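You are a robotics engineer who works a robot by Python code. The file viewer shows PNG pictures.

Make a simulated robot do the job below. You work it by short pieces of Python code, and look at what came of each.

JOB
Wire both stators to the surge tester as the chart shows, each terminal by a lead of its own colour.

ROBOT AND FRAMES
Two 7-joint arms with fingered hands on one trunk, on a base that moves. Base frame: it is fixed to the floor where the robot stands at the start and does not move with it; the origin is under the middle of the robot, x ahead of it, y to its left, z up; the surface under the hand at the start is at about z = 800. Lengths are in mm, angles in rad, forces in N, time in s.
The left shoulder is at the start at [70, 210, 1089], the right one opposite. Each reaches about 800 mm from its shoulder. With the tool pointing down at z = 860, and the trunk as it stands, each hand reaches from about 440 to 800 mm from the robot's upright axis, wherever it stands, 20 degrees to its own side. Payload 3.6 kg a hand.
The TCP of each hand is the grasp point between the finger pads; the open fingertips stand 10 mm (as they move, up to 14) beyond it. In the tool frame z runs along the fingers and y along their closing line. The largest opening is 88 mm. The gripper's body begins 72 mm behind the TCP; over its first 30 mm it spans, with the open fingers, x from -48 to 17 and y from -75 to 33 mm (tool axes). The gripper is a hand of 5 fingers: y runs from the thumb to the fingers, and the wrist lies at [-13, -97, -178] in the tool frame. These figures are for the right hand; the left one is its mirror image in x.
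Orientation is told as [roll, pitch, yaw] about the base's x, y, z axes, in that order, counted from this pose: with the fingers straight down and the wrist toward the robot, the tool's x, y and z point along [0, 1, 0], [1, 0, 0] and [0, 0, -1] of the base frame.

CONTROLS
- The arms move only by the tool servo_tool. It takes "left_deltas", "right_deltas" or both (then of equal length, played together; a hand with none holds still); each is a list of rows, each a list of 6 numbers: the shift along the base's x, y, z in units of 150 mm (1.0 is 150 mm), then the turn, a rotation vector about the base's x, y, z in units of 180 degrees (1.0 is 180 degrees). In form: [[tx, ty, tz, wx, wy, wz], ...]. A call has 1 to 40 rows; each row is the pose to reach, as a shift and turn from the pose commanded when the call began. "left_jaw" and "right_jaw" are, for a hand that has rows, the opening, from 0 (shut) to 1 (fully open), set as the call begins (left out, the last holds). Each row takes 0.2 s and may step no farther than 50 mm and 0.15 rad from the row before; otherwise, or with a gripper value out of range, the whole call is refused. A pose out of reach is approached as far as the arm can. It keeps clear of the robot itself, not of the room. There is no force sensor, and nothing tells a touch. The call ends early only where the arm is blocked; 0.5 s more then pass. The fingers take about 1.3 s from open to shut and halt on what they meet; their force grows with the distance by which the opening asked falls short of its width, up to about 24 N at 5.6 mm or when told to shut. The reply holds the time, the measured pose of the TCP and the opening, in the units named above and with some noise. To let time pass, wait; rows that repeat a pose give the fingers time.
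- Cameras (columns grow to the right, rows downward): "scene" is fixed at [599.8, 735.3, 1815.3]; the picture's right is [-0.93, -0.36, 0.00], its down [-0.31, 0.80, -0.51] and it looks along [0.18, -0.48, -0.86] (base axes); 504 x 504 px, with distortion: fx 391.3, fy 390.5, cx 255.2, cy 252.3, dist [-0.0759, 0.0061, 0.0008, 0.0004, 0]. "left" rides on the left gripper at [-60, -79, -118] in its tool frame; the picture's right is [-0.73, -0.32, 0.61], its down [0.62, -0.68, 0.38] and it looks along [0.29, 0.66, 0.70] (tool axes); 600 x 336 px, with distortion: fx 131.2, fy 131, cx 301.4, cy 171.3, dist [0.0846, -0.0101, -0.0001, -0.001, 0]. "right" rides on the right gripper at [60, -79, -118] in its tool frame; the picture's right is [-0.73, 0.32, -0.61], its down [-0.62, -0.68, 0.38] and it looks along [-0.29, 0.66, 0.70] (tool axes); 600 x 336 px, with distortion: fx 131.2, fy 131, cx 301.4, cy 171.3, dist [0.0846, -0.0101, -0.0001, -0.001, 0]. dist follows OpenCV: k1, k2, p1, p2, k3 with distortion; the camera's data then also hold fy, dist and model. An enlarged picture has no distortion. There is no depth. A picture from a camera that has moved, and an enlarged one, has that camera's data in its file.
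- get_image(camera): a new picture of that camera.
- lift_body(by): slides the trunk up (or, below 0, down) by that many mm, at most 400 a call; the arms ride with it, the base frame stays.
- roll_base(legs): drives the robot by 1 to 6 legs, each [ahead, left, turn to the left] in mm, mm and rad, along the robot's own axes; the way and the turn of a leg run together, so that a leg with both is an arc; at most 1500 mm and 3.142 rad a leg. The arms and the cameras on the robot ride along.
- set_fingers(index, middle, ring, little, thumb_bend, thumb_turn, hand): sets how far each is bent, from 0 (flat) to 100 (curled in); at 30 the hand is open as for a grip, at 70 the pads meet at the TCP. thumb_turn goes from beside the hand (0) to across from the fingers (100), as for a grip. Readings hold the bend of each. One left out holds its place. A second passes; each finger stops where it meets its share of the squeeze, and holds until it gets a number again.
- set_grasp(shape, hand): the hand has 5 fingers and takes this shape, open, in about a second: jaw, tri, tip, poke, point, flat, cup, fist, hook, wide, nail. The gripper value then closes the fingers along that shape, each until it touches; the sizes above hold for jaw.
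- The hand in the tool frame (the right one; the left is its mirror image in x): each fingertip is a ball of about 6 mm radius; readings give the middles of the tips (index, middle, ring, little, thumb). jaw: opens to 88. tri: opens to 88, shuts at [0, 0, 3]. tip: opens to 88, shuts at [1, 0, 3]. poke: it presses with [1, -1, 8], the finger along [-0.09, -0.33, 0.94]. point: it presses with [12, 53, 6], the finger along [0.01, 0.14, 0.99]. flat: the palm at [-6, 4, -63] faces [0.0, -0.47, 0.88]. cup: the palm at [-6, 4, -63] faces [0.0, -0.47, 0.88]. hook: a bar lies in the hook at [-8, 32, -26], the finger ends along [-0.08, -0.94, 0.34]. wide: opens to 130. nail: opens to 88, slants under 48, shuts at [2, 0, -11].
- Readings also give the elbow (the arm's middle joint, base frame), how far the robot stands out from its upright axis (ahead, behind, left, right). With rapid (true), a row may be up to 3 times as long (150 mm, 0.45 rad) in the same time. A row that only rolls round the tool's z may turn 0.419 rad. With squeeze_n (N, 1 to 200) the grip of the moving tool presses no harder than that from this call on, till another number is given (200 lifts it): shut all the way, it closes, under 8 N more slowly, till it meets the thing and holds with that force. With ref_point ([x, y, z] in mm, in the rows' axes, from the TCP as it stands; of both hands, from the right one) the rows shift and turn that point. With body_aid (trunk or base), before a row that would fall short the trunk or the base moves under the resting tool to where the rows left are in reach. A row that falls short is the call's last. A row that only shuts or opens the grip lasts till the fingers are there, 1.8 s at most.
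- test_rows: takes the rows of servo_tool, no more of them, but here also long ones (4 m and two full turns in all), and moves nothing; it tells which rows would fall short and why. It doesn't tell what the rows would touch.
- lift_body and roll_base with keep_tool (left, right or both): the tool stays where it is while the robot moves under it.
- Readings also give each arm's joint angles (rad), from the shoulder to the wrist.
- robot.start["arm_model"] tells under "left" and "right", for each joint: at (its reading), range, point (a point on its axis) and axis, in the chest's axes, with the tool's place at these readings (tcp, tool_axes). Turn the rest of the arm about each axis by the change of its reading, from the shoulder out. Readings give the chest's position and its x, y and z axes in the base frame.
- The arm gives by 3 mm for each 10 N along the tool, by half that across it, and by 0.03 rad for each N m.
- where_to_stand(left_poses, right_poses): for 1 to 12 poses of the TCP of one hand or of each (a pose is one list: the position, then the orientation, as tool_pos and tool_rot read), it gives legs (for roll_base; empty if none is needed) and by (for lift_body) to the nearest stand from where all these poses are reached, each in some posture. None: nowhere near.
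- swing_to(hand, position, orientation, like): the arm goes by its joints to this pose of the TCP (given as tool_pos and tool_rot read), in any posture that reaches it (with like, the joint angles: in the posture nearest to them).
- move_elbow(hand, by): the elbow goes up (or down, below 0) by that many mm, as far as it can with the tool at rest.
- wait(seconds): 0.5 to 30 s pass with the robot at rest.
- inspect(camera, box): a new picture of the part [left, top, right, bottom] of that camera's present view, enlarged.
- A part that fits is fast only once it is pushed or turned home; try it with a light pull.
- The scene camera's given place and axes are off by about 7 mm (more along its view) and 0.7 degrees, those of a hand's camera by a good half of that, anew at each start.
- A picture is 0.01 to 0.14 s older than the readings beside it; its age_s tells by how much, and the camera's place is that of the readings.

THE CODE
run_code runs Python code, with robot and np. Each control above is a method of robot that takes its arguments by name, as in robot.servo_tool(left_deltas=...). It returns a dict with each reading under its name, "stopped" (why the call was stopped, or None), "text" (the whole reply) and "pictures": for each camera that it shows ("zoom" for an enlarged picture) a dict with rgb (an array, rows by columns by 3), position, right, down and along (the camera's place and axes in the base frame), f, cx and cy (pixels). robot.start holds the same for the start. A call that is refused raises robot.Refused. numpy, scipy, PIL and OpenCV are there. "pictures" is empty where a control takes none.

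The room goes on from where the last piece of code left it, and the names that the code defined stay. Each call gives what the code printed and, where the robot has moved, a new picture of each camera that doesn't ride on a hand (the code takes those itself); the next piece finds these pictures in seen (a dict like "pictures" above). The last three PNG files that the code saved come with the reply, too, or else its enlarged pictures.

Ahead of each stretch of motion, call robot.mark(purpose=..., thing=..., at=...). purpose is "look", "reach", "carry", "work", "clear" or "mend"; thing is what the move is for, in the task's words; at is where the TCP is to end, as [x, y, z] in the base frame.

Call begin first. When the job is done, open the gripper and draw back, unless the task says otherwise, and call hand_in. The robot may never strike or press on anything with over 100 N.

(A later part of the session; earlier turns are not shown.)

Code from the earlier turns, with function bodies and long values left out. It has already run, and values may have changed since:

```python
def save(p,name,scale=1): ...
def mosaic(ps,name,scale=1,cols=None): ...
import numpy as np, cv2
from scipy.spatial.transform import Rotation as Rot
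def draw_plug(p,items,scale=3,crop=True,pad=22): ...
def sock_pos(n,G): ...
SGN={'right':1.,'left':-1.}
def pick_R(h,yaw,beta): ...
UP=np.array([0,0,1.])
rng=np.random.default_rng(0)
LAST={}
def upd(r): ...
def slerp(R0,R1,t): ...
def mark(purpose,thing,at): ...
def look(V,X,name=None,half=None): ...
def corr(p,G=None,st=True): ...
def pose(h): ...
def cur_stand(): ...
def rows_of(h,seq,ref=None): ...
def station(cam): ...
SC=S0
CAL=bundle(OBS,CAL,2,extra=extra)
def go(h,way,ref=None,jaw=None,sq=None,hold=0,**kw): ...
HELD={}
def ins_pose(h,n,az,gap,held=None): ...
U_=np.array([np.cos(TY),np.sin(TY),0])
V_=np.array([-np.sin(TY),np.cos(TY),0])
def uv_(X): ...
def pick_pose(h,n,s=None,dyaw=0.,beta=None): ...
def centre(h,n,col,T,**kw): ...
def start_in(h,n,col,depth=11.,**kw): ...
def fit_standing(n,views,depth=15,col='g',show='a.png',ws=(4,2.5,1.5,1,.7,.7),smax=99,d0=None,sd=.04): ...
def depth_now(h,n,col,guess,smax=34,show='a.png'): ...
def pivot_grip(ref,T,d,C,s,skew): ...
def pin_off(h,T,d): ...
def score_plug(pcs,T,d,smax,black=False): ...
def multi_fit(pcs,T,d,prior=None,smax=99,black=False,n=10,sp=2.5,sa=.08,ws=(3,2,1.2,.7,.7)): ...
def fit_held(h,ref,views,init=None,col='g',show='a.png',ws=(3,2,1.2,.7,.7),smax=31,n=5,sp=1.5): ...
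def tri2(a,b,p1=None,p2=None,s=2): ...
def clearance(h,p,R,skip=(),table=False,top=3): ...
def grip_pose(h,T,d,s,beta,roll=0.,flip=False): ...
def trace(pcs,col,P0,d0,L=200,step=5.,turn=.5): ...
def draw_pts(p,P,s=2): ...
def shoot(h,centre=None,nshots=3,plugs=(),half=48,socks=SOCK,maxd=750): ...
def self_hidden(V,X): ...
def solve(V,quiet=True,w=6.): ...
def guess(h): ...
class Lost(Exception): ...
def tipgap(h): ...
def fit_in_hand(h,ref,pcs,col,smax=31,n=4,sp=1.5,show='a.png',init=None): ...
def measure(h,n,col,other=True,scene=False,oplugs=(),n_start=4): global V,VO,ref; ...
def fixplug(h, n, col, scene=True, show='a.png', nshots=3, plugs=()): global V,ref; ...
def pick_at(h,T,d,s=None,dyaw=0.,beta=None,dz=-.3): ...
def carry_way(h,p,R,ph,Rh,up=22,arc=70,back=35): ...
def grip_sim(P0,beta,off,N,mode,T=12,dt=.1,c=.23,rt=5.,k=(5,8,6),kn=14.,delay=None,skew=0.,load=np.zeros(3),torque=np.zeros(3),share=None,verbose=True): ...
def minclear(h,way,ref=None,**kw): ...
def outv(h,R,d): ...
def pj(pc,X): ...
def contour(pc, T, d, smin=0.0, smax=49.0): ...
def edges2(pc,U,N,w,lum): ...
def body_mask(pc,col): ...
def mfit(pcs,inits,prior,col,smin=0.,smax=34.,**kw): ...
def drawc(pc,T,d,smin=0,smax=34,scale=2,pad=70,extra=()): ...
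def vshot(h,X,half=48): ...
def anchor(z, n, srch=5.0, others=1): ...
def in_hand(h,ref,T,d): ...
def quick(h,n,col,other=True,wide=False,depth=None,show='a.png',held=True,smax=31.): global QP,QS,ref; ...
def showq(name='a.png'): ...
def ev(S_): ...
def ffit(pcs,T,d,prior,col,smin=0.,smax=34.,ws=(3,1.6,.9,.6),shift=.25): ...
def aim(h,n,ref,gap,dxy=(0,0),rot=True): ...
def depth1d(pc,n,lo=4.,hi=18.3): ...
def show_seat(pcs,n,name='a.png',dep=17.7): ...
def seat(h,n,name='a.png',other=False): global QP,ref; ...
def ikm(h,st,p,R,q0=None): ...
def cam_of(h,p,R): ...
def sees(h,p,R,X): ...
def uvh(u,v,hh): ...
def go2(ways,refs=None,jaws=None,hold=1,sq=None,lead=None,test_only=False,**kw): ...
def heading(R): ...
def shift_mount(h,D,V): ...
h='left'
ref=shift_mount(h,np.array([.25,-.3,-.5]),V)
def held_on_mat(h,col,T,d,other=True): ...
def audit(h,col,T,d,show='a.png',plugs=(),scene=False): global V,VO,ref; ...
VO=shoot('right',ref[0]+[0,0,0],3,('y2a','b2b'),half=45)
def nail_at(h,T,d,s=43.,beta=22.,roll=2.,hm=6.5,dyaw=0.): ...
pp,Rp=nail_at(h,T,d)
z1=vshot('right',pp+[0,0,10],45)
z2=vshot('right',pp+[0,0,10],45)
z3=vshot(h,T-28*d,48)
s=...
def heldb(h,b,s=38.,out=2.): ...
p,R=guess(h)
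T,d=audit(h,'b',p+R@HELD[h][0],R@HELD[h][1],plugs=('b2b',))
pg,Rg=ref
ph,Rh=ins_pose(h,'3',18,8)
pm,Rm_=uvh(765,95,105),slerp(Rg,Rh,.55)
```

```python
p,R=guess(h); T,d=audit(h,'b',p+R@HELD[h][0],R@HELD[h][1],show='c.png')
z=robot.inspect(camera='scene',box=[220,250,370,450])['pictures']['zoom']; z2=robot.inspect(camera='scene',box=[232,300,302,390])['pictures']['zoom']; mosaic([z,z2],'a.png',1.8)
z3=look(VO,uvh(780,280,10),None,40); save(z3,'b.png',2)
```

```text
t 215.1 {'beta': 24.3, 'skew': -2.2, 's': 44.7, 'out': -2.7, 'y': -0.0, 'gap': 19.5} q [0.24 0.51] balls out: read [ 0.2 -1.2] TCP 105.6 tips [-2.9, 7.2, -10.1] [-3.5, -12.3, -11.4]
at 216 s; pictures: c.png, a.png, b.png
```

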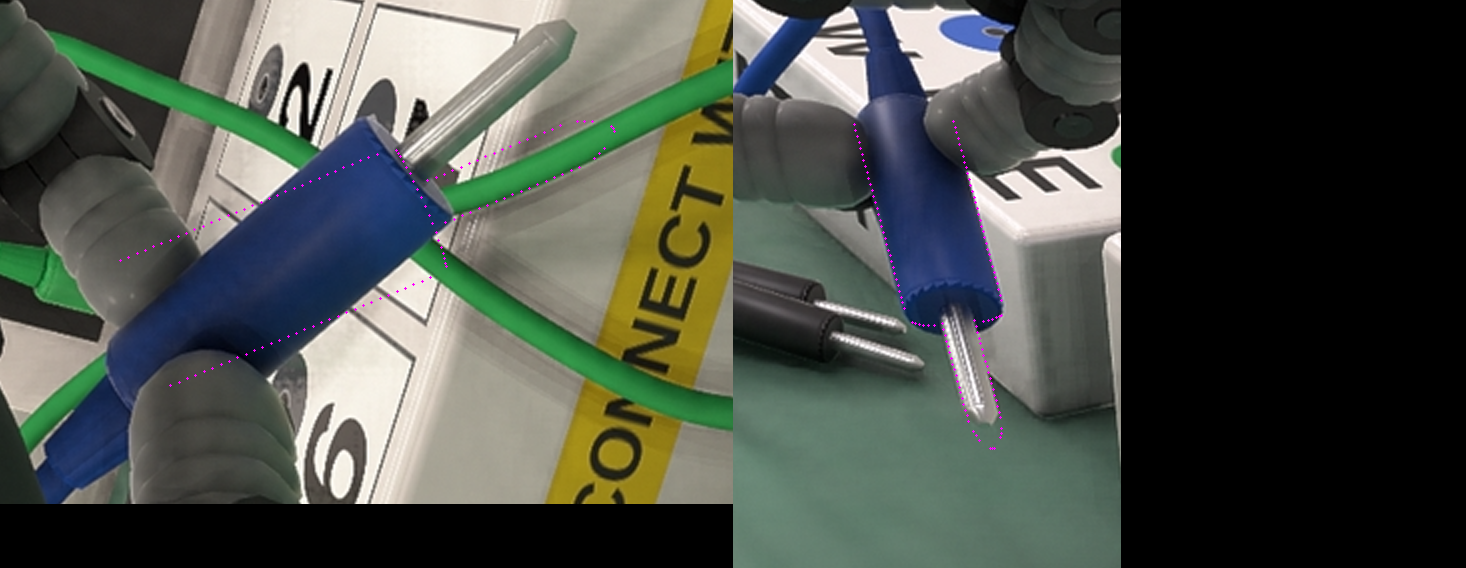

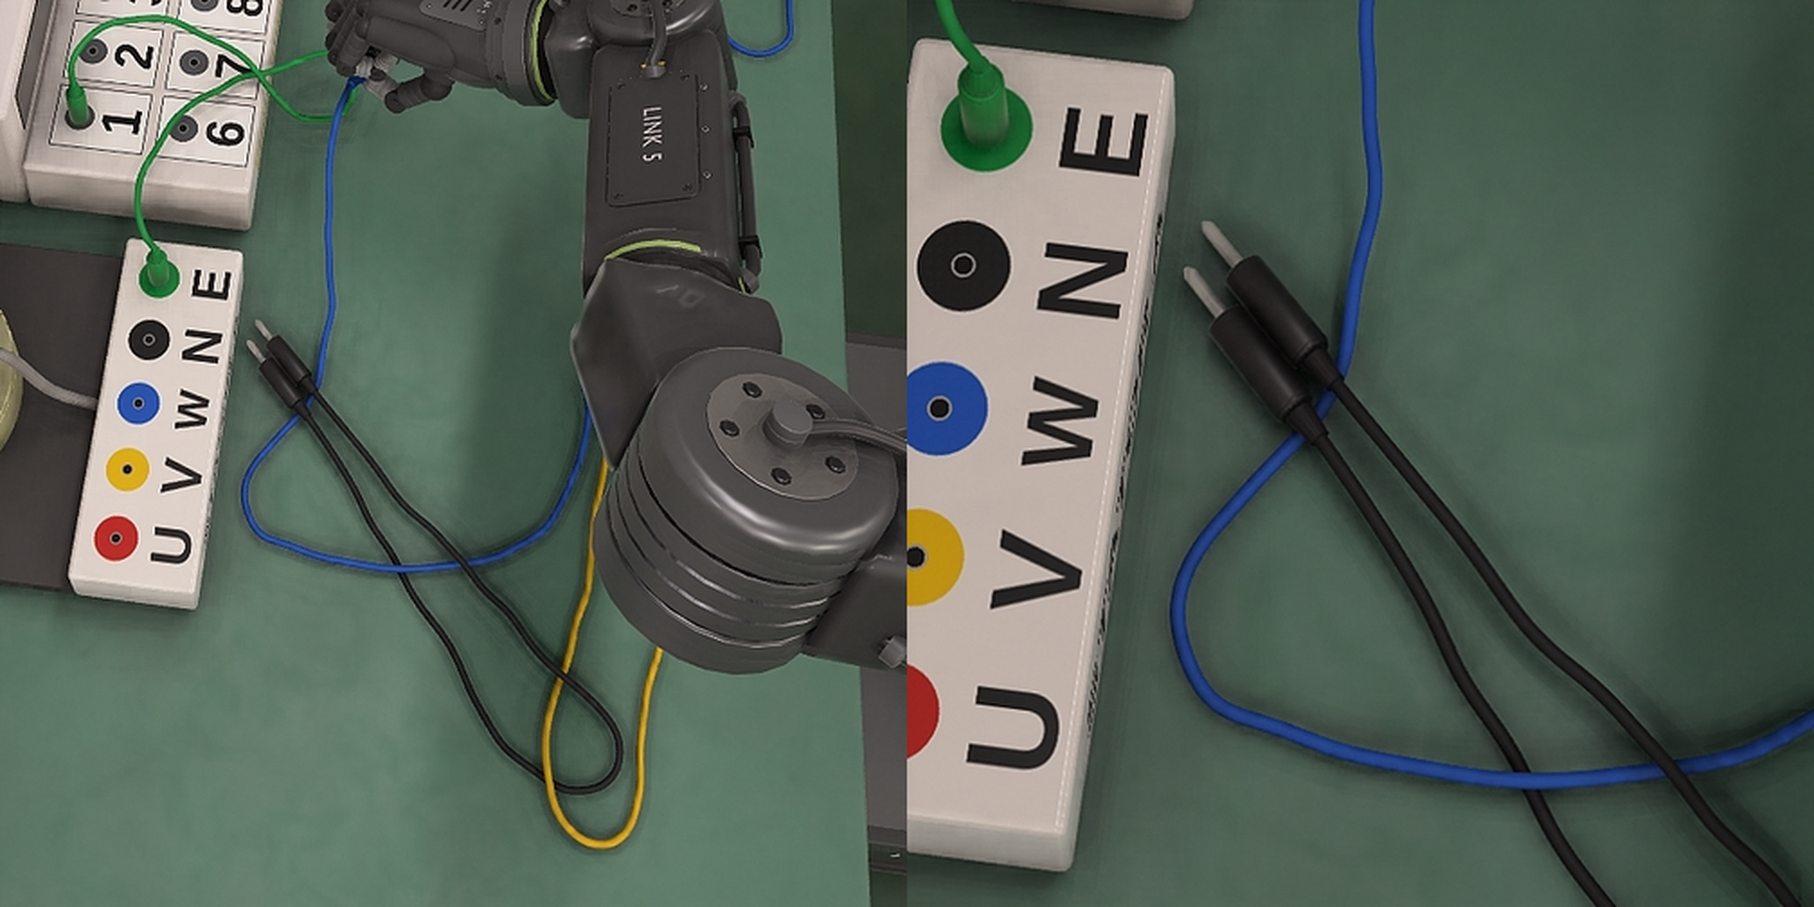

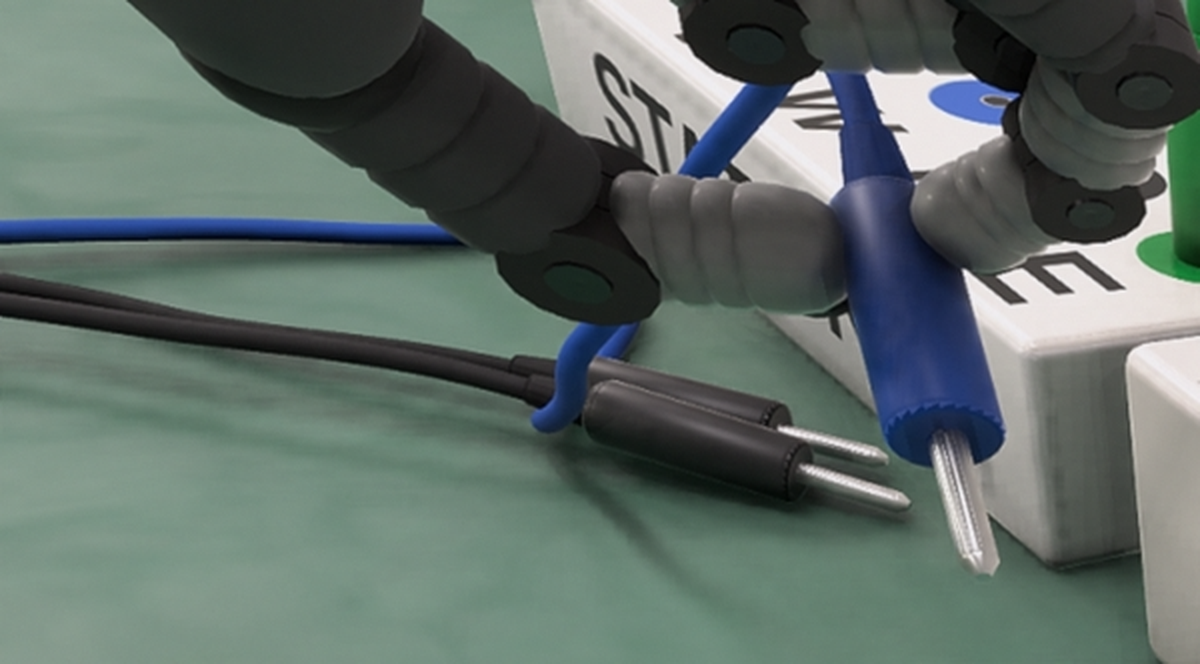

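```python
s=open('lib17.py').read()
s=s.replace("(((0,0),(.11,0),(-.11,0),(0,-3.5),(.22,-2),(-.22,-2)) if wide else ((0,0),(0,-2.5))) for dd in [unit(d0+db*o0)]]","([(b,0) for b in(0,.11,-.11,.22,-.22,.34,-.34,.47,-.47)]+[(0,-3.5)] if wide else ((0,0),(0,-2.5),(.08,0),(-.08,0))) for sk in((0,.1,-.1) if wide>1 else (0,)) for dd in [unit(d0+db*o0+sk*yv)]]")
open('lib17.py','w').write(s); exec(s)
s=open('lib18.py').read().replace("for db in(0,-.12,.1,-.25) for oo in(0,2) for dd in[unit(d+db*o0)]]","for db in(0,-.12,.12,-.25,.25,-.4,.4) for sk in(0,.1,-.1) for oo in(0,) for dd in[unit(d+db*o0+sk*R[:,1])]]").replace("T-38*d+oo*o0+38*dd","T-42*d+oo*o0+42*dd")
open('lib18.py','w').write(s); exec(s)
HELD[h]=heldb(h,5,45,1.5); p,R=guess(h); T,d=audit(h,'b',p+R@HELD[h][0],R@HELD[h][1]); print('slope',np.degrees(np.arcsin(d[2])),'tip',uv_(T))
p0,R0=ref
for b in(22,14,4):
    for az in(5,15,25):
        p,R=ins_pose(h,'3',az,-17.7,heldb(h,b,45,1.5)); print(b,az,np.round(ikm(h,cur_stand(),p,R)[1:],2),[c for c in clearance(h,p,R,table=True,top=6) if c[1] not in('itip','ttip','idip','tip_')][:3])
```

```text
t 215.1 {'beta': 3.3, 'skew': 5.5, 's': 45.3, 'out': 2.9, 'y': -2.2, 'gap': 19.5} q [0.66 0.68] balls out: read [ 0.8 -0.5] TCP 105.6 tips [-2.9, 7.2, -10.1] [-3.5, -12.3, -11.4]
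slope -26.696412019224073 tip [747.7  52.4  90.5]
22 5 [0.   0.28] [(9.0, 'cam', 'panel')]
22 15 [0.   0.22] [(19.0, 'cam', 'panel')]
22 25 [0.  0.1] [(19.8, 'rpip', 'tback')]
14 5 [0.  0.3] [(2.6, 'cam', 'panel')]
14 15 [0.   0.22] [(13.6, 'cam', 'panel')]
14 25 [0.   0.08] [(20.1, 'cam', 'panel')]
4 5 [0.   0.29] [(-4.8, 'cam', 'panel'), (7.6, 'cuff', 'panel'), (10.3, 'brk', 'panel')]
4 15 [0.   0.19] [(6.4, 'cam', 'panel'), (8.5, 'cuff', 'panel'), (12.9, 'palm', 'panel')]
4 25 [0.   0.04] [(9.0, 'cuff', 'panel'), (12.9, 'palm', 'panel'), (13.0, 'cam', 'table')]
at 216 s; pictures: a.png
```

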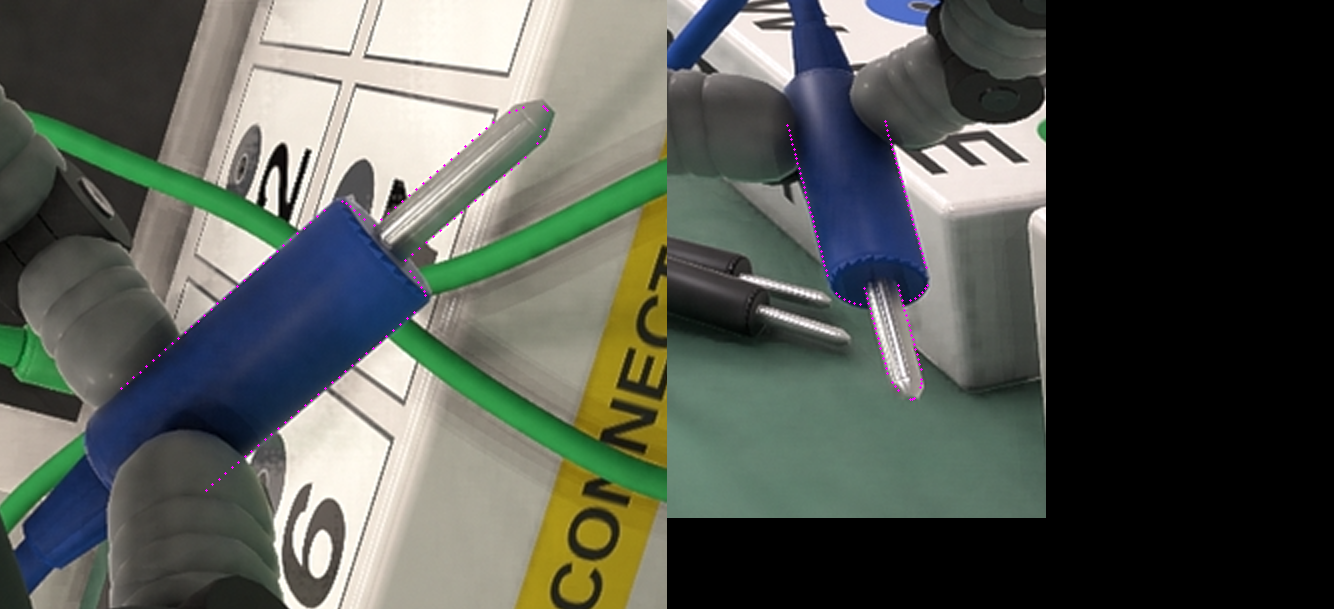

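```python
ph,Rh=ins_pose(h,'3',15,12,heldb(h,18,45,2.5))
pm,Rm_=uvh(745,85,200),slerp(R0,Rh,.75)
go(h,[(pm,Rm_)],ref,v=24,w=.11,v0=6,acc=8,v1=8)
print('gap',tipgap(h))
z2=robot.inspect(camera='scene',box=[225,270,325,390])['pictures']['zoom']; z3=vshot('right',uvh(770,270,30),60); mosaic([z2,z3],'b.png',1.6)
if tipgap(h)>14:
    p,R=guess(h); T,d=audit(h,'b',p+R@HELD[h][0],R@HELD[h][1])
```

```text
rows 9 off [ 2.2 -1.   1.7] [-0.004  0.    -0.   ] left t 218.1 p [ 703.2  259.1 1001.1] w 4.7 tips [-2.9, 7.2, -10.1] [-2.7, -12.1, -12.6] elbow [ 454.  491. 1234.] q [ 2.1   0.06 -2.08  1.99  0.49 -1.23  0.96] chest z 1092.9 stopped None
gap 19.3
  t 218.1 {'beta': -1.8, 'skew': 2.4, 's': 45.7, 'out': 2.8, 'y': -2.3, 'gap': 19.3} q [0.71 0.67] balls out: read [ 0.9 -1.6] TCP 201.8 tips [-2.9, 7.2, -10.1] [-2.7, -12.1, -12.6]
at 218 s; pictures: scene, b.png, a.png
```

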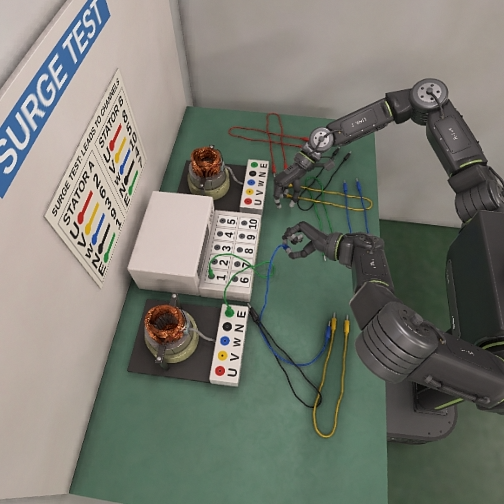

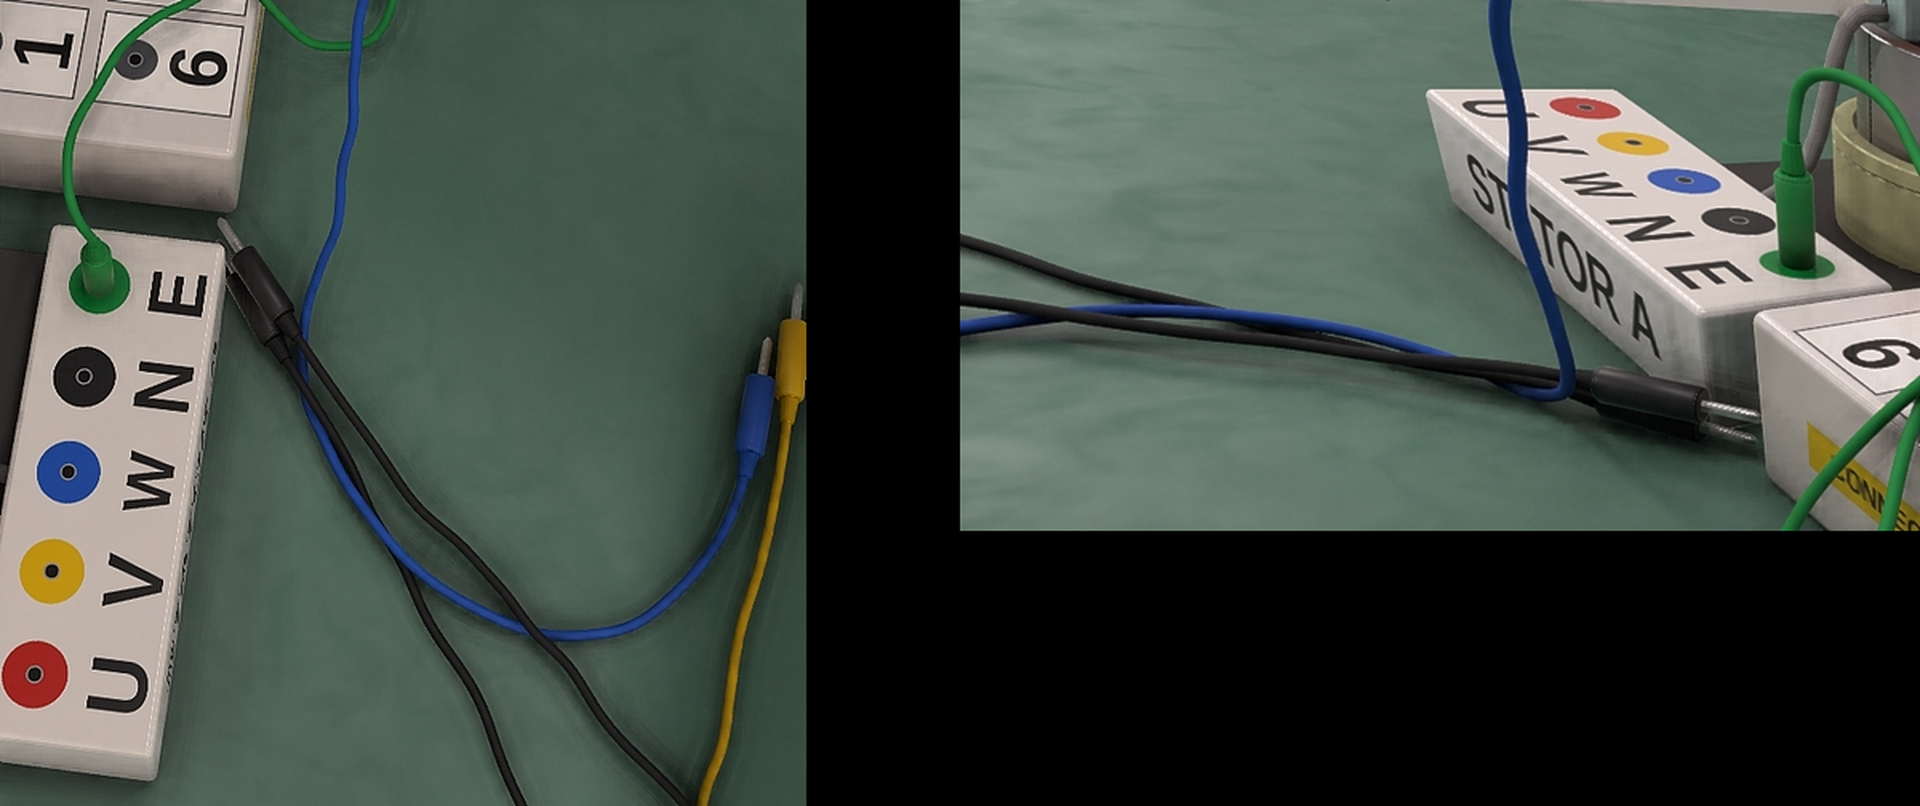

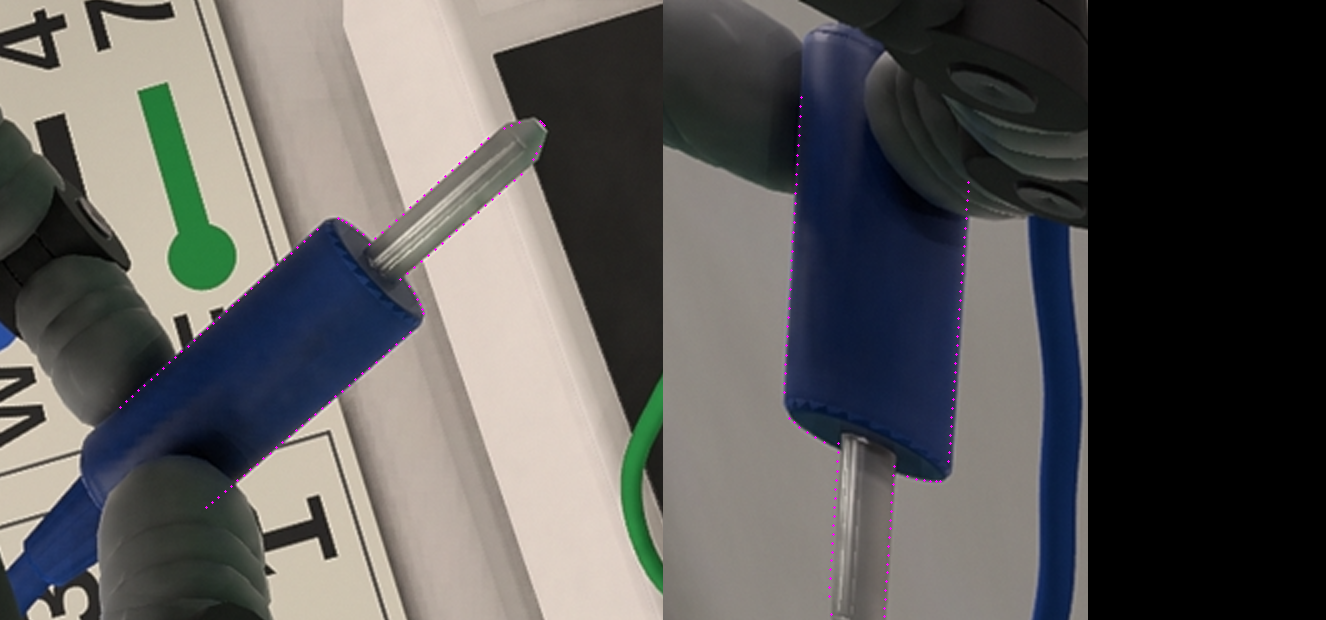

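```python
p0,R0=ref; Rh=ins_pose(h,'3',15,0,heldb(h,16,45,2.5))[1]; S=sock_pos('3',CAL)
ph=S+[0,0,58]-3*U_-Rh@pcen(h)
w=[(uvh(865,28,152),slerp(R0,Rh,.9)),(ph,Rh)]; print(minclear(h,w,ref))
go(h,w,ref,v=24,w=.11,v0=6,acc=7,v1=3,hold=1)
z2=robot.inspect(camera='scene',box=[195,220,325,370])['pictures']['zoom']; save(z2,'b.png',1.8)
try: T,d,q=quick(h,'3','b',wide=2); showq()
except Lost as e: print('LOST',e)
```

```text
((7.1, 'itip', 'tback', 18), 19)
rows 14 off [-1.5  1.3 -1.9] [-0.002 -0.001 -0.004] left t 222.1 p [899.3 248.2 914.8] w 3.6 tips [-2.9, 7.2, -10.1] [-4.1, -12.2, -10.9] elbow [ 489.  441. 1042.] q [ 1.42 -0.12 -1.76  0.94  0.05 -0.66  0.26] chest z 1094.4 stopped None
  t 222.1 beta 6.7 skew 9.4 s 45.9 out 4.1 y -1.9 gap 19.4 | tip-socket u,v,z [-7.79 -5.42 11.92] top leans [ 6.4 11.5] q [0.6  0.36] sd [0.42 0.09 0.09] [[('3', 0.01)], [('3', 0.02), ('2', 0.04)]] 2.4+1.3s
at 222 s; pictures: scene, b.png, a.png
```

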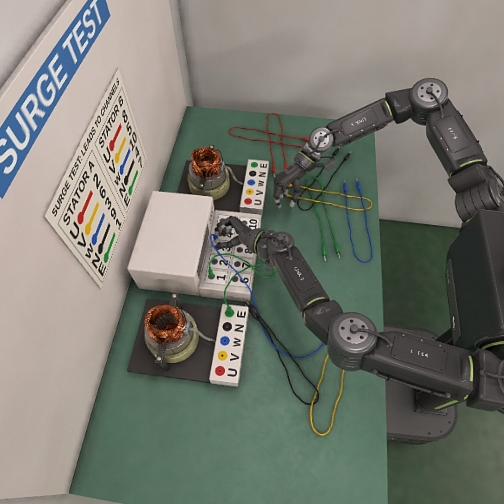

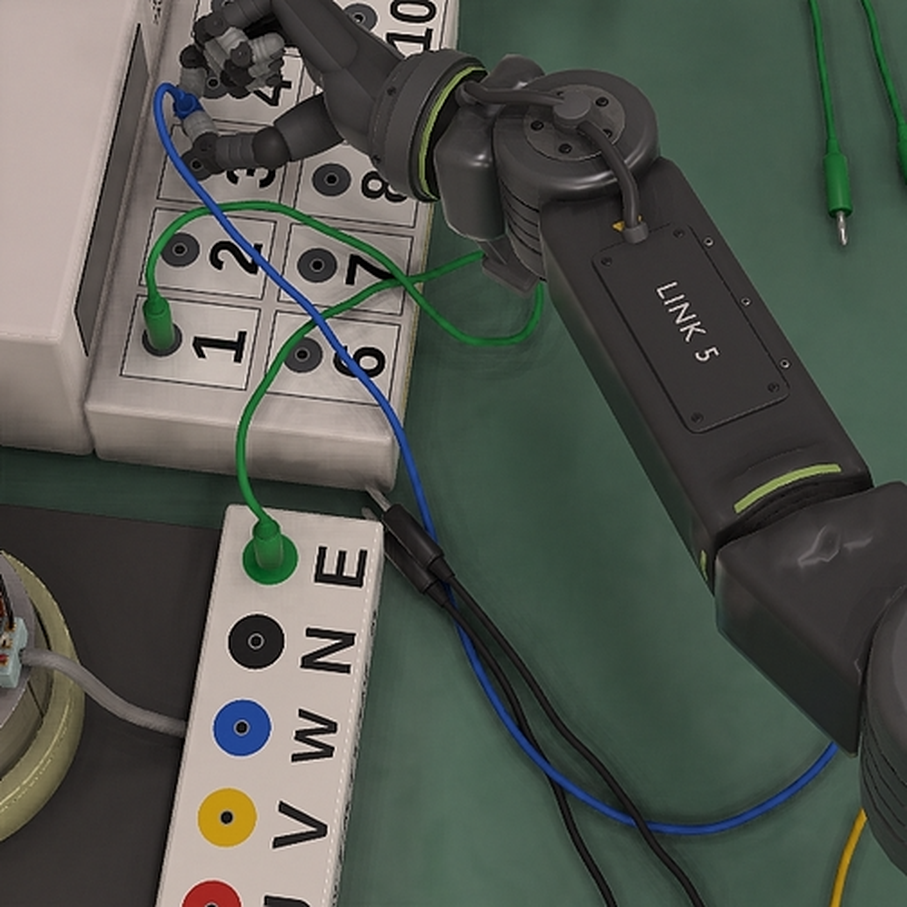

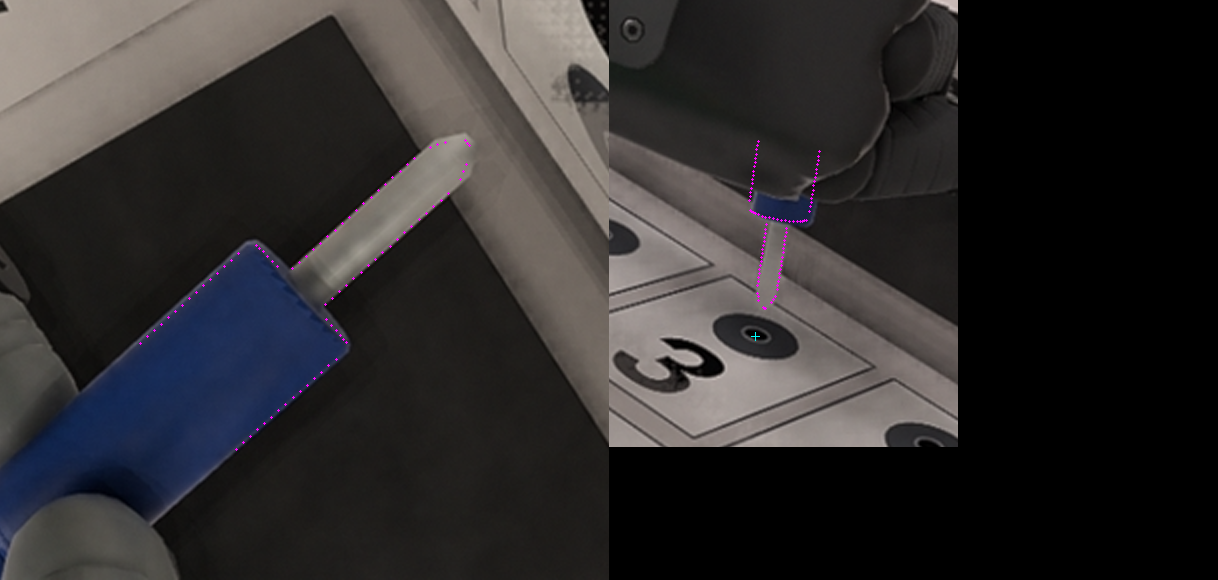

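```python
open('lib18.py','a').write('''
def aim(h,n,ref,gap,dxy=(0,0),k=(1.,1.)):
    # k: share of the lean taken out by turning the hand (about its closing line, about its heading)
    p,R=ref; Tt,dt=HELD[h]; d=R@dt; w=np.cross(d,-UP); w*=np.arcsin(min(1,np.linalg.norm(w)))/(np.linalg.norm(w)+1e-12); f=heading(R); wf=(w@f)*f; R2=Rot.from_rotvec(k[0]*(w-wf)+k[1]*wf).as_matrix()@R
    return sock_pos(n,CAL)+[dxy[0],dxy[1],gap]-R2@Tt,R2
''');exec(open('lib18.py').read())
a=aim(h,'3',ref,2.,k=(0,.55)); print(clearance(h,*a,top=5))
go(h,[a],ref,hold=1,v=6,v0=4,v1=2)
T,d,q=quick(h,'3','b',wide=1); showq()
```

```text
[(1.4, 'itip', 'tback'), (10.6, 'ttip', 'tback'), (10.7, 'idip', 'tback'), (21.6, 'cam', 'panel'), (23.2, 'mpip', 'tback')]
rows 4 off [-0.2 -2.7  0.8] [0.003 0.003 0.001] left t 223.1 p [907.3 249.  906. ] w 3.7 tips [-2.9, 7.2, -10.1] [-4.1, -12.2, -10.9] elbow [ 491.  426. 1035.] q [ 1.38 -0.17 -1.68  0.83  0.13 -0.62  0.03] chest z 1095.2 stopped None
  t 223.1 beta 9.2 skew 11.3 s 45.8 out 3.1 y -2.7 gap 19.4 | tip-socket u,v,z [ 1.55 -1.17  2.91] top leans [4.9 7.7] q [0.67 0.21] sd [0.41 0.08 0.1 ] [[('3', 0.0)], [('3', 0.02), ('2', 0.03)]] 2.1+0.8s
at 223 s; pictures: scene, a.png
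```

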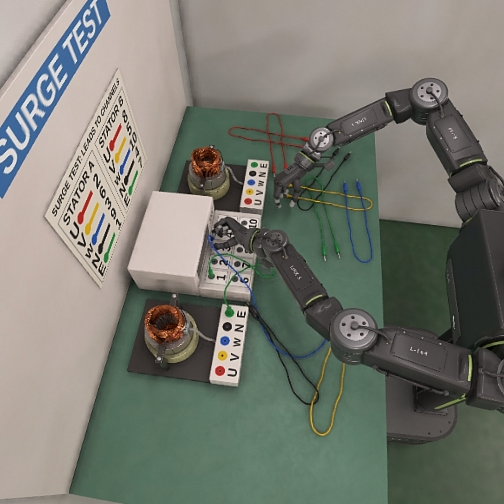

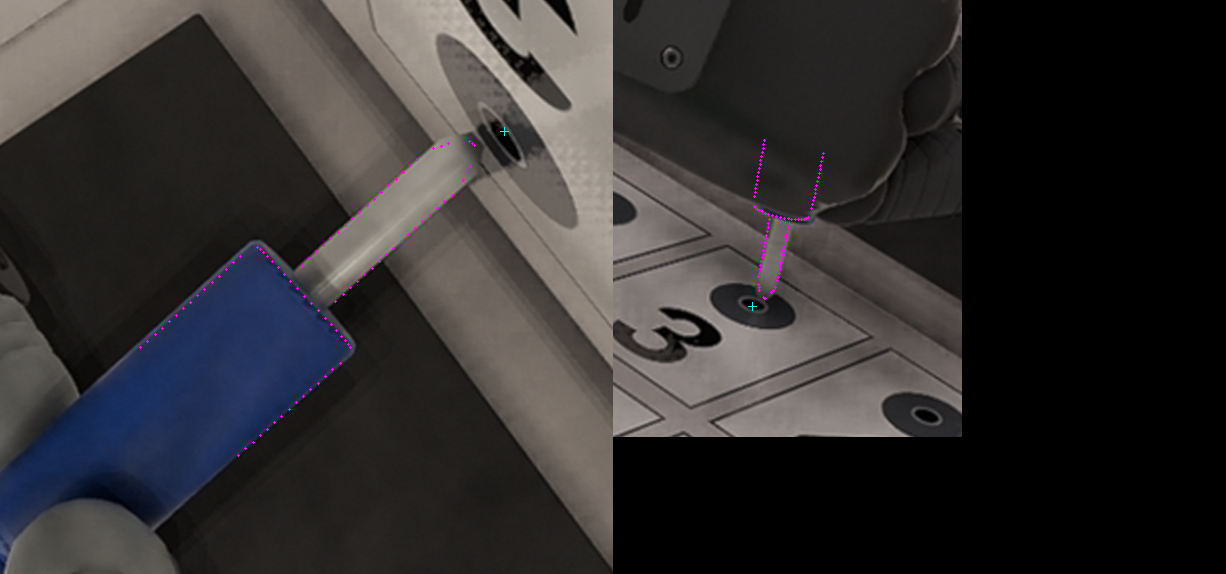

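```python
mark('work','blue plug into channel 3',ref[0]-[0,0,20])
a0=aim(h,'3',ref,1.5,k=(0,.2)); a=(a0[0]-[0,0,3.2],a0[1])
go(h,[a0,a],ref,hold=1,v=2.5,v0=2,v1=1.5,blend=0)
T,d,q=quick(h,'3','b',wide=1); showq()
```

```text
rows 4 off [ 0.9  1.7 -0.6] [ 0.    -0.005 -0.002] left t 224.2 p [906.9 250.7 900.8] w 3.7 tips [-2.9, 7.2, -10.1] [-4.1, -12.2, -10.9] elbow [ 490.  424. 1028.] q [ 1.35 -0.17 -1.65  0.82  0.11 -0.62 -0.02] chest z 1093.8 stopped None
  t 224.2 beta 8.8 skew 11.3 s 45.7 out 2.9 y -2.9 gap 19.4 | tip-socket u,v,z [ 0.29 -0.1  -2.43] top leans [5.4 6.7] q [0.73 0.18] sd [0.44 0.09 0.1 ] [[('3', 0.01)], [('3', 0.01), ('2', 0.02)]] 1.9+0.7s
at 224 s; pictures: scene, a.png
```

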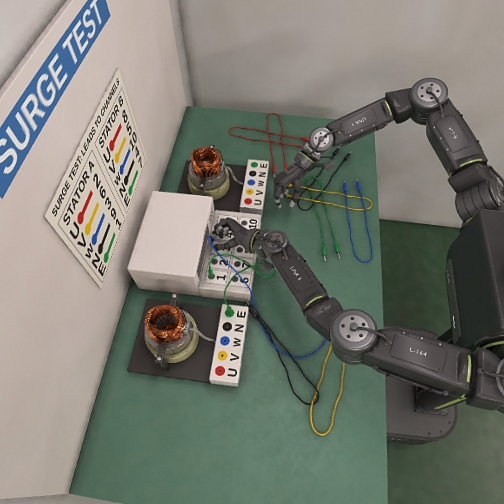

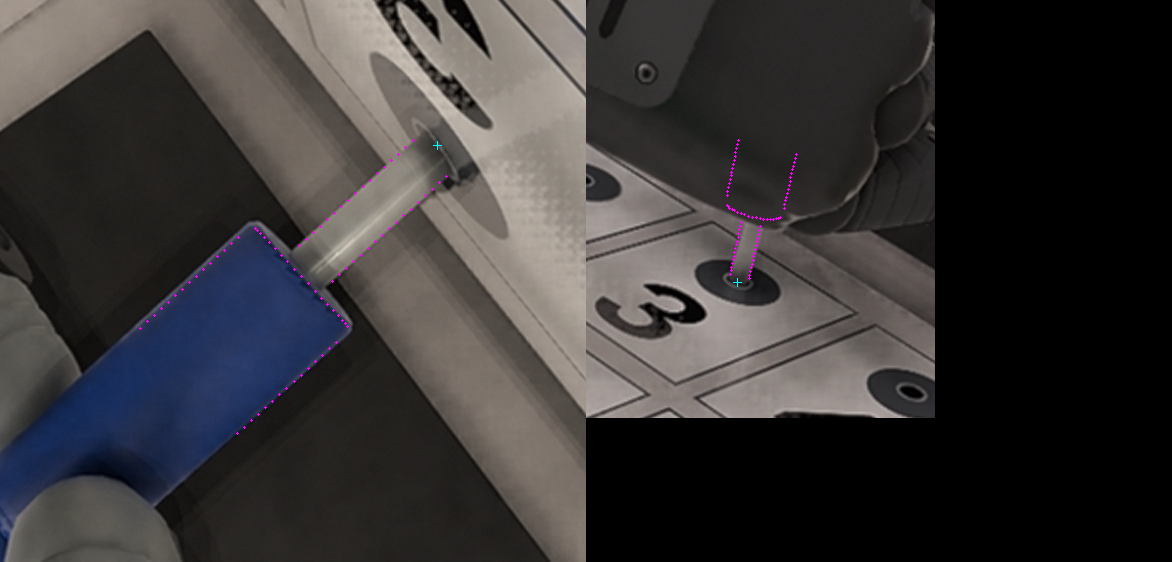

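```python
open('lib18.py','a').write('''
def over(h,n,ref,depth,k=(0.,.6)):
    # hand pose with the held point of the plug's axis straight above socket n
    p,R=ref; Tt,dt=HELD[h]; R2=aim(h,n,ref,0,k=k)[1]; s=(Tt-pcen(h))@dt; P=Tt-s*dt
    return sock_pos(n,CAL)+[0,0,s-depth]-R2@P,R2
''');exec(open('lib18.py').read())
a=over(h,'3',ref,4.5); b=(a[0]-[0,0,10],a[1]); print((a[0]-ref[0]).round(1),clearance(h,b[0]-[0,0,6],b[1],top=6,table=True))
go(h,[a,b],ref,sq=20,hold=1,v=3.5,v0=2,v1=3,blend=0)
T,d,q=quick(h,'3','b',depth=9); showq(); print('short',(ref[0]-b[0]).round(1),depth1d(QP[0],'3',2),LAST[h+'_fingertips'][::4])
```

```text
[-3.5 -6.1 -1.7] [(6.5, 'itip', 'tback'), (13.9, 'itip', 'panel'), (15.6, 'ttip', 'tback'), (15.7, 'idip', 'tback'), (16.1, 'idip', 'panel'), (18.2, 'cam', 'panel')]
rows 6 off [-0.6 -1.   1.5] [0.001 0.003 0.003] left t 226.0 p [902.8 243.6 890.6] w 3.6 tips [-2.9, 7.2, -10.1] [-1.9, -11.3, -11.9] elbow [ 485.  415. 1028.] q [ 1.35 -0.21 -1.67  0.78  0.16 -0.63 -0.08] chest z 1094.6 stopped None
  t 226.0 beta 17.6 skew 8.2 s 43.3 out 3.2 y -1.1 gap 18.5 | tip-socket u,v,z [ 0.14  0.39 -8.59] top leans [-1.2 -1.7] q [0.71 0.  ] sd [0.42 0.15 0.2 ] [[], [('4', 0.01), ('8', 0.01)]] 2.0+0.4s
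short [-1.5  0.4  2.8] [(8.6, 2.23), (18.05, 1.55), (17.0, 1.54)] [[-2.9, 7.2, -10.1], [-1.9, -11.3, -11.9]]
at 226 s; pictures: scene, a.png
```

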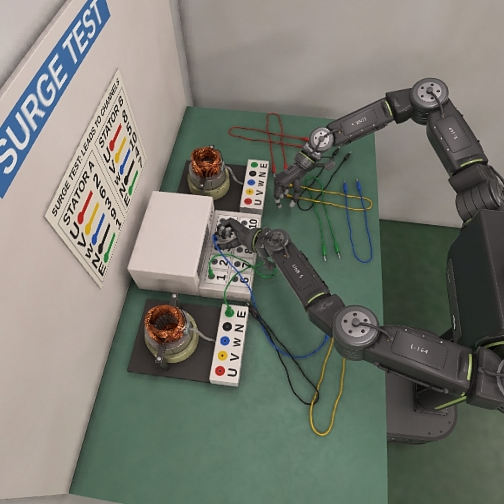

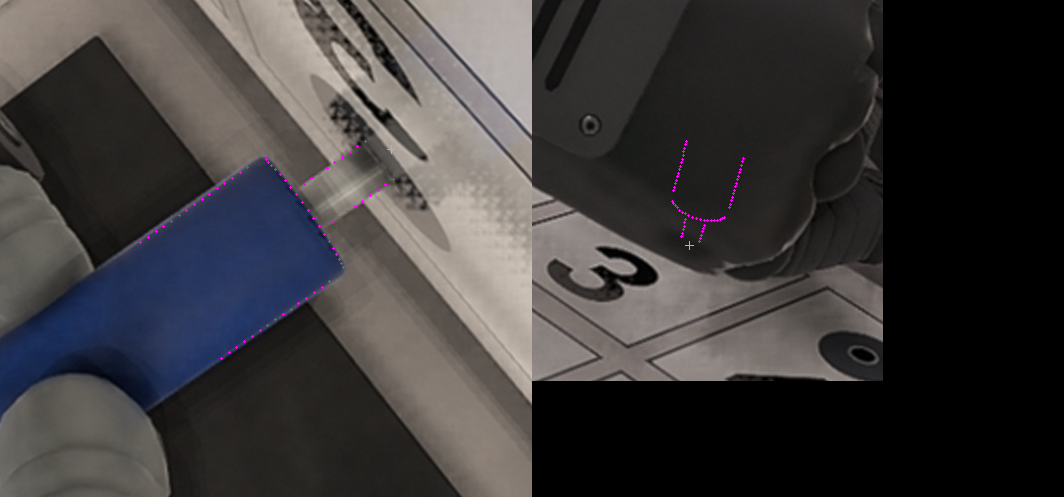

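```python
go(h,[(ref[0]-[0,0,11.5]+.5*U_+.6*V_,ref[1])],ref,hold=1,v=4,v0=3,v1=2)
seat(h,'3'); print(LAST[h+'_fingertips'][::4])
```

```text
rows 4 off [-0.7  0.2  6.5] [-0.003 -0.005 -0.002] left t 227.0 p [902.4 244.5 885.6] w 4.2 tips [-2.9, 7.2, -10.1] [0.0, -11.3, -12.2] elbow [ 487.  409. 1021.] q [ 1.33 -0.22 -1.67  0.75  0.14 -0.61 -0.07] chest z 1095.6 stopped None
  depth [[(12.2, 2.39), (15.2, 1.38), (18.1, 1.36)]] [[]] pinch-socket u,v,z [-4.6 -1.1 27.7] gap 18.5
[[-2.9, 7.2, -10.1], [0.0, -11.3, -12.2]]
at 227 s; pictures: scene, a.png
```

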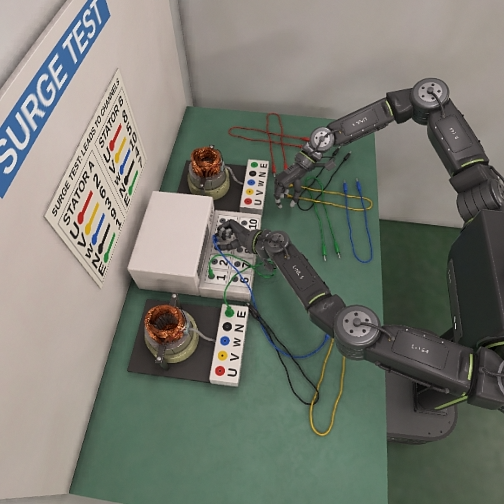

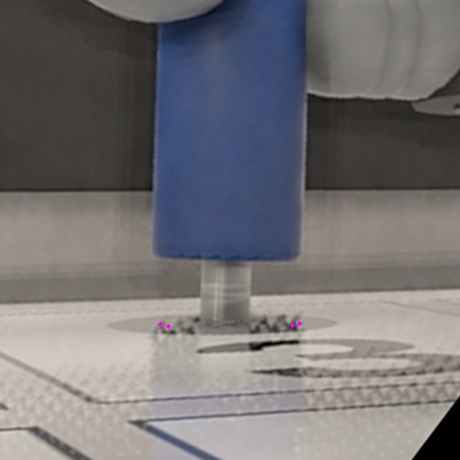

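```python
S=sock_pos('3',CAL); ps=corr(look(SC,S+[0,0,30],None,22)); pc=QP[0]
prior=lambda T,d:np.r_[(T+(S[2]-T[2])/d[2]*d-S)[:2]/1.,d[:2]/.08,(S[2]-T[2]-12.3)/2]
T,d,q,sd=mfit([pc],[(S-[0,0,12.3]+rng.normal(0,.5,3),-UP) for i in range(5)],prior,'b',13,34); print((T-S).round(2),np.degrees([-d@U_,-d@V_]).round(1),q,in_hand(h,ref,T,d)[2])
I=draw_plug(ps,[(S-[0,0,12.3],-UP)],2,pad=90)
VO=station('right'); z=look(VO,S+[0,0,40],None,45); z2=look(SC,uvh(800,50,60),None,35)
mosaic([I,drawc(pc,T,d,13,34),z['rgb'],z2['rgb']],'a.png',1,2); print(LAST['left_elbow'],LAST['chest position'])
```

```text
[ -0.46   0.59 -11.79] [-3.1  0.2] [0.7513241188102013] {'beta': 18.7, 'skew': 10.2, 's': 39.6, 'out': 2.6, 'y': -1.7, 'gap': 18.5}
[487.0, 409.3, 1020.7] [167.9, 214.0, 1095.6]
at 227 s; pictures: a.png
```

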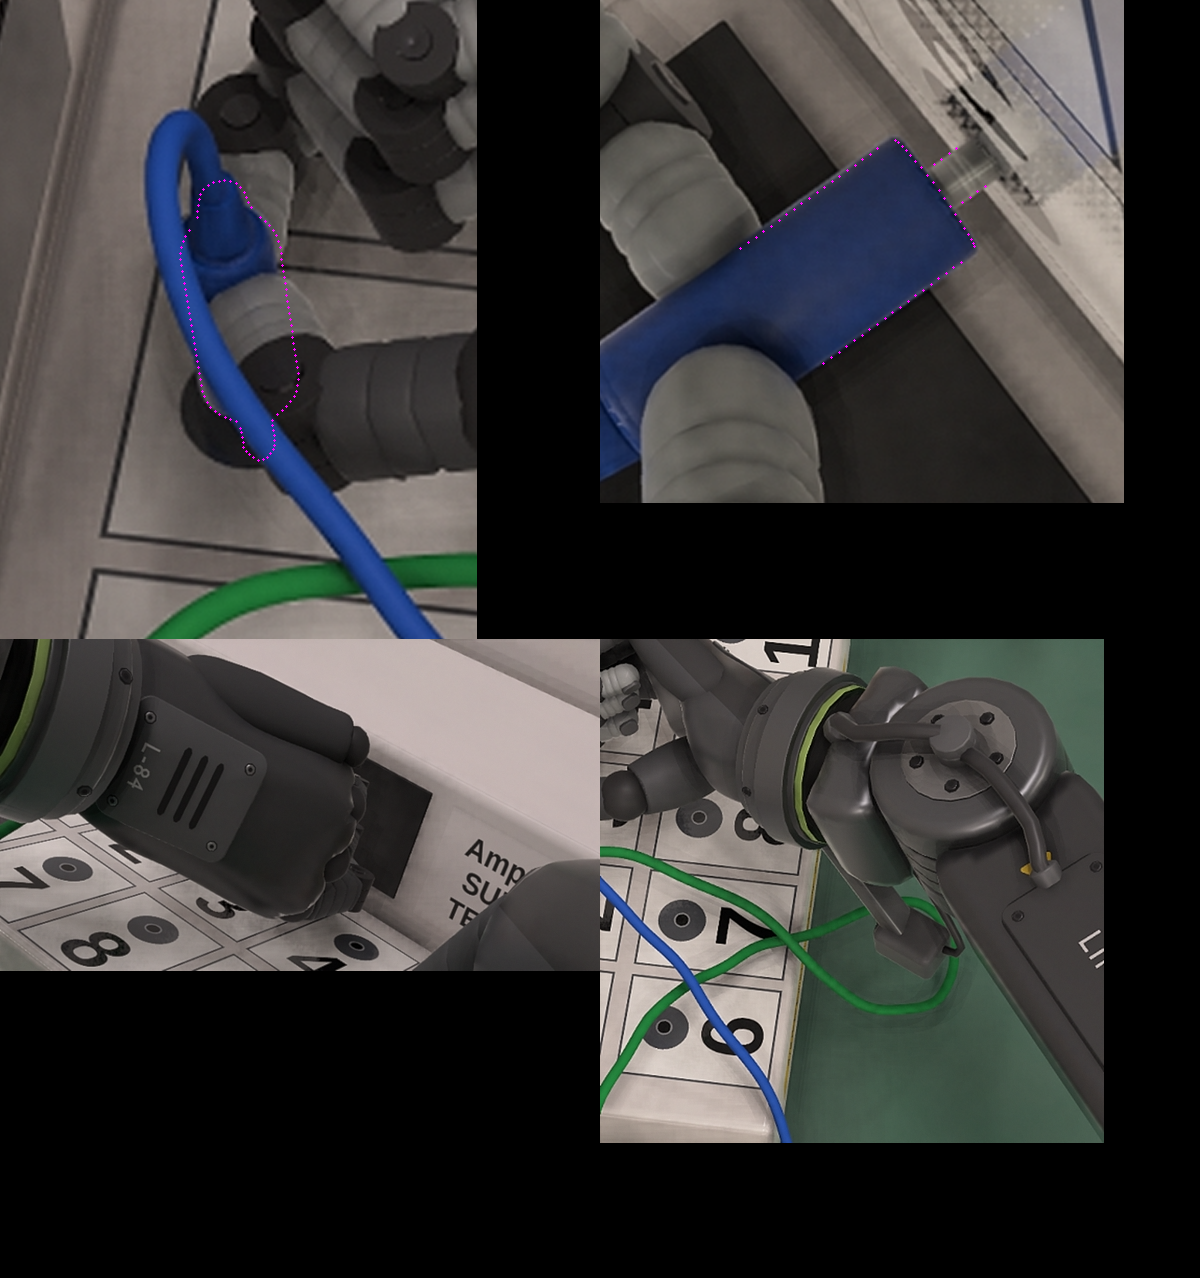

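```python
open('lib18.py','a').write('''
def rows_go(h,offs,sq=None,jaw=None):
    p,R=pose(h); a={h+'_deltas':rows_of(h,[(p+np.array(o,float),R) for o in offs],(p,R))}
    if sq: a['squeeze_n']=sq
    if jaw is not None: a[h+'_jaw']=float(jaw)
    r=upd(robot.servo_tool(**a)); e=pose(h)[0]-p; print('  t',LAST['time_s'],'asked',np.round(offs[-1],1),'moved',e.round(1),'thumb',LAST[h+'_fingertips'][4],'gap',round(tipgap(h),1),LAST['stopped'] or ''); return e
''');exec(open('lib18.py').read())
rows_go(h,[2.*(np.cos(a)*U_+np.sin(a)*V_)-[0,0,.25*i] for i,a in enumerate(np.radians([0,90,180,270]))]+[np.array([0,0,-1.])]*2,sq=24)
seat(h,'3')
```

```text
t 228.3 asked [ 0.  0. -1.] moved [-0.9 -0.6 -3.2] thumb [1.2, -10.4, -12.1] gap 17.6 
  depth [[(13.3, 2.28), (16.15, 1.48), (17.35, 0.46)]] [[]] pinch-socket u,v,z [-4.7 -1.2 24.8] gap 17.6
at 228 s; pictures: scene, a.png
```

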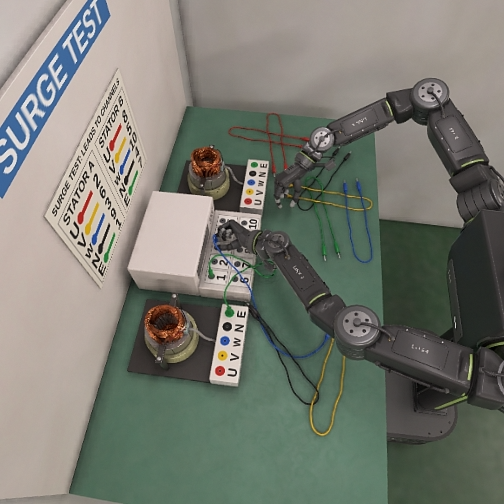

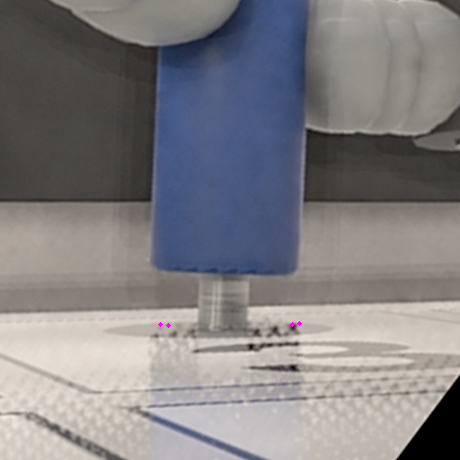

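```python
rows_go(h,[[0,0,-3.5]+.4*U_,[0,0,-6.5]+.8*U_,[0,0,-6.5]+.8*U_])
seat(h,'3')
```

```text
t 229.0 asked [ 0.8  0.2 -6.5] moved [-0.3  0.3 -4.6] thumb [2.1, -12.4, -11.3] gap 18.4 
  depth [[(12.5, 2.29), (16.0, 1.36), (17.3, 0.7)]] [[]] pinch-socket u,v,z [-5.  -2.4 21. ] gap 18.4
at 229 s; pictures: scene, a.png
```

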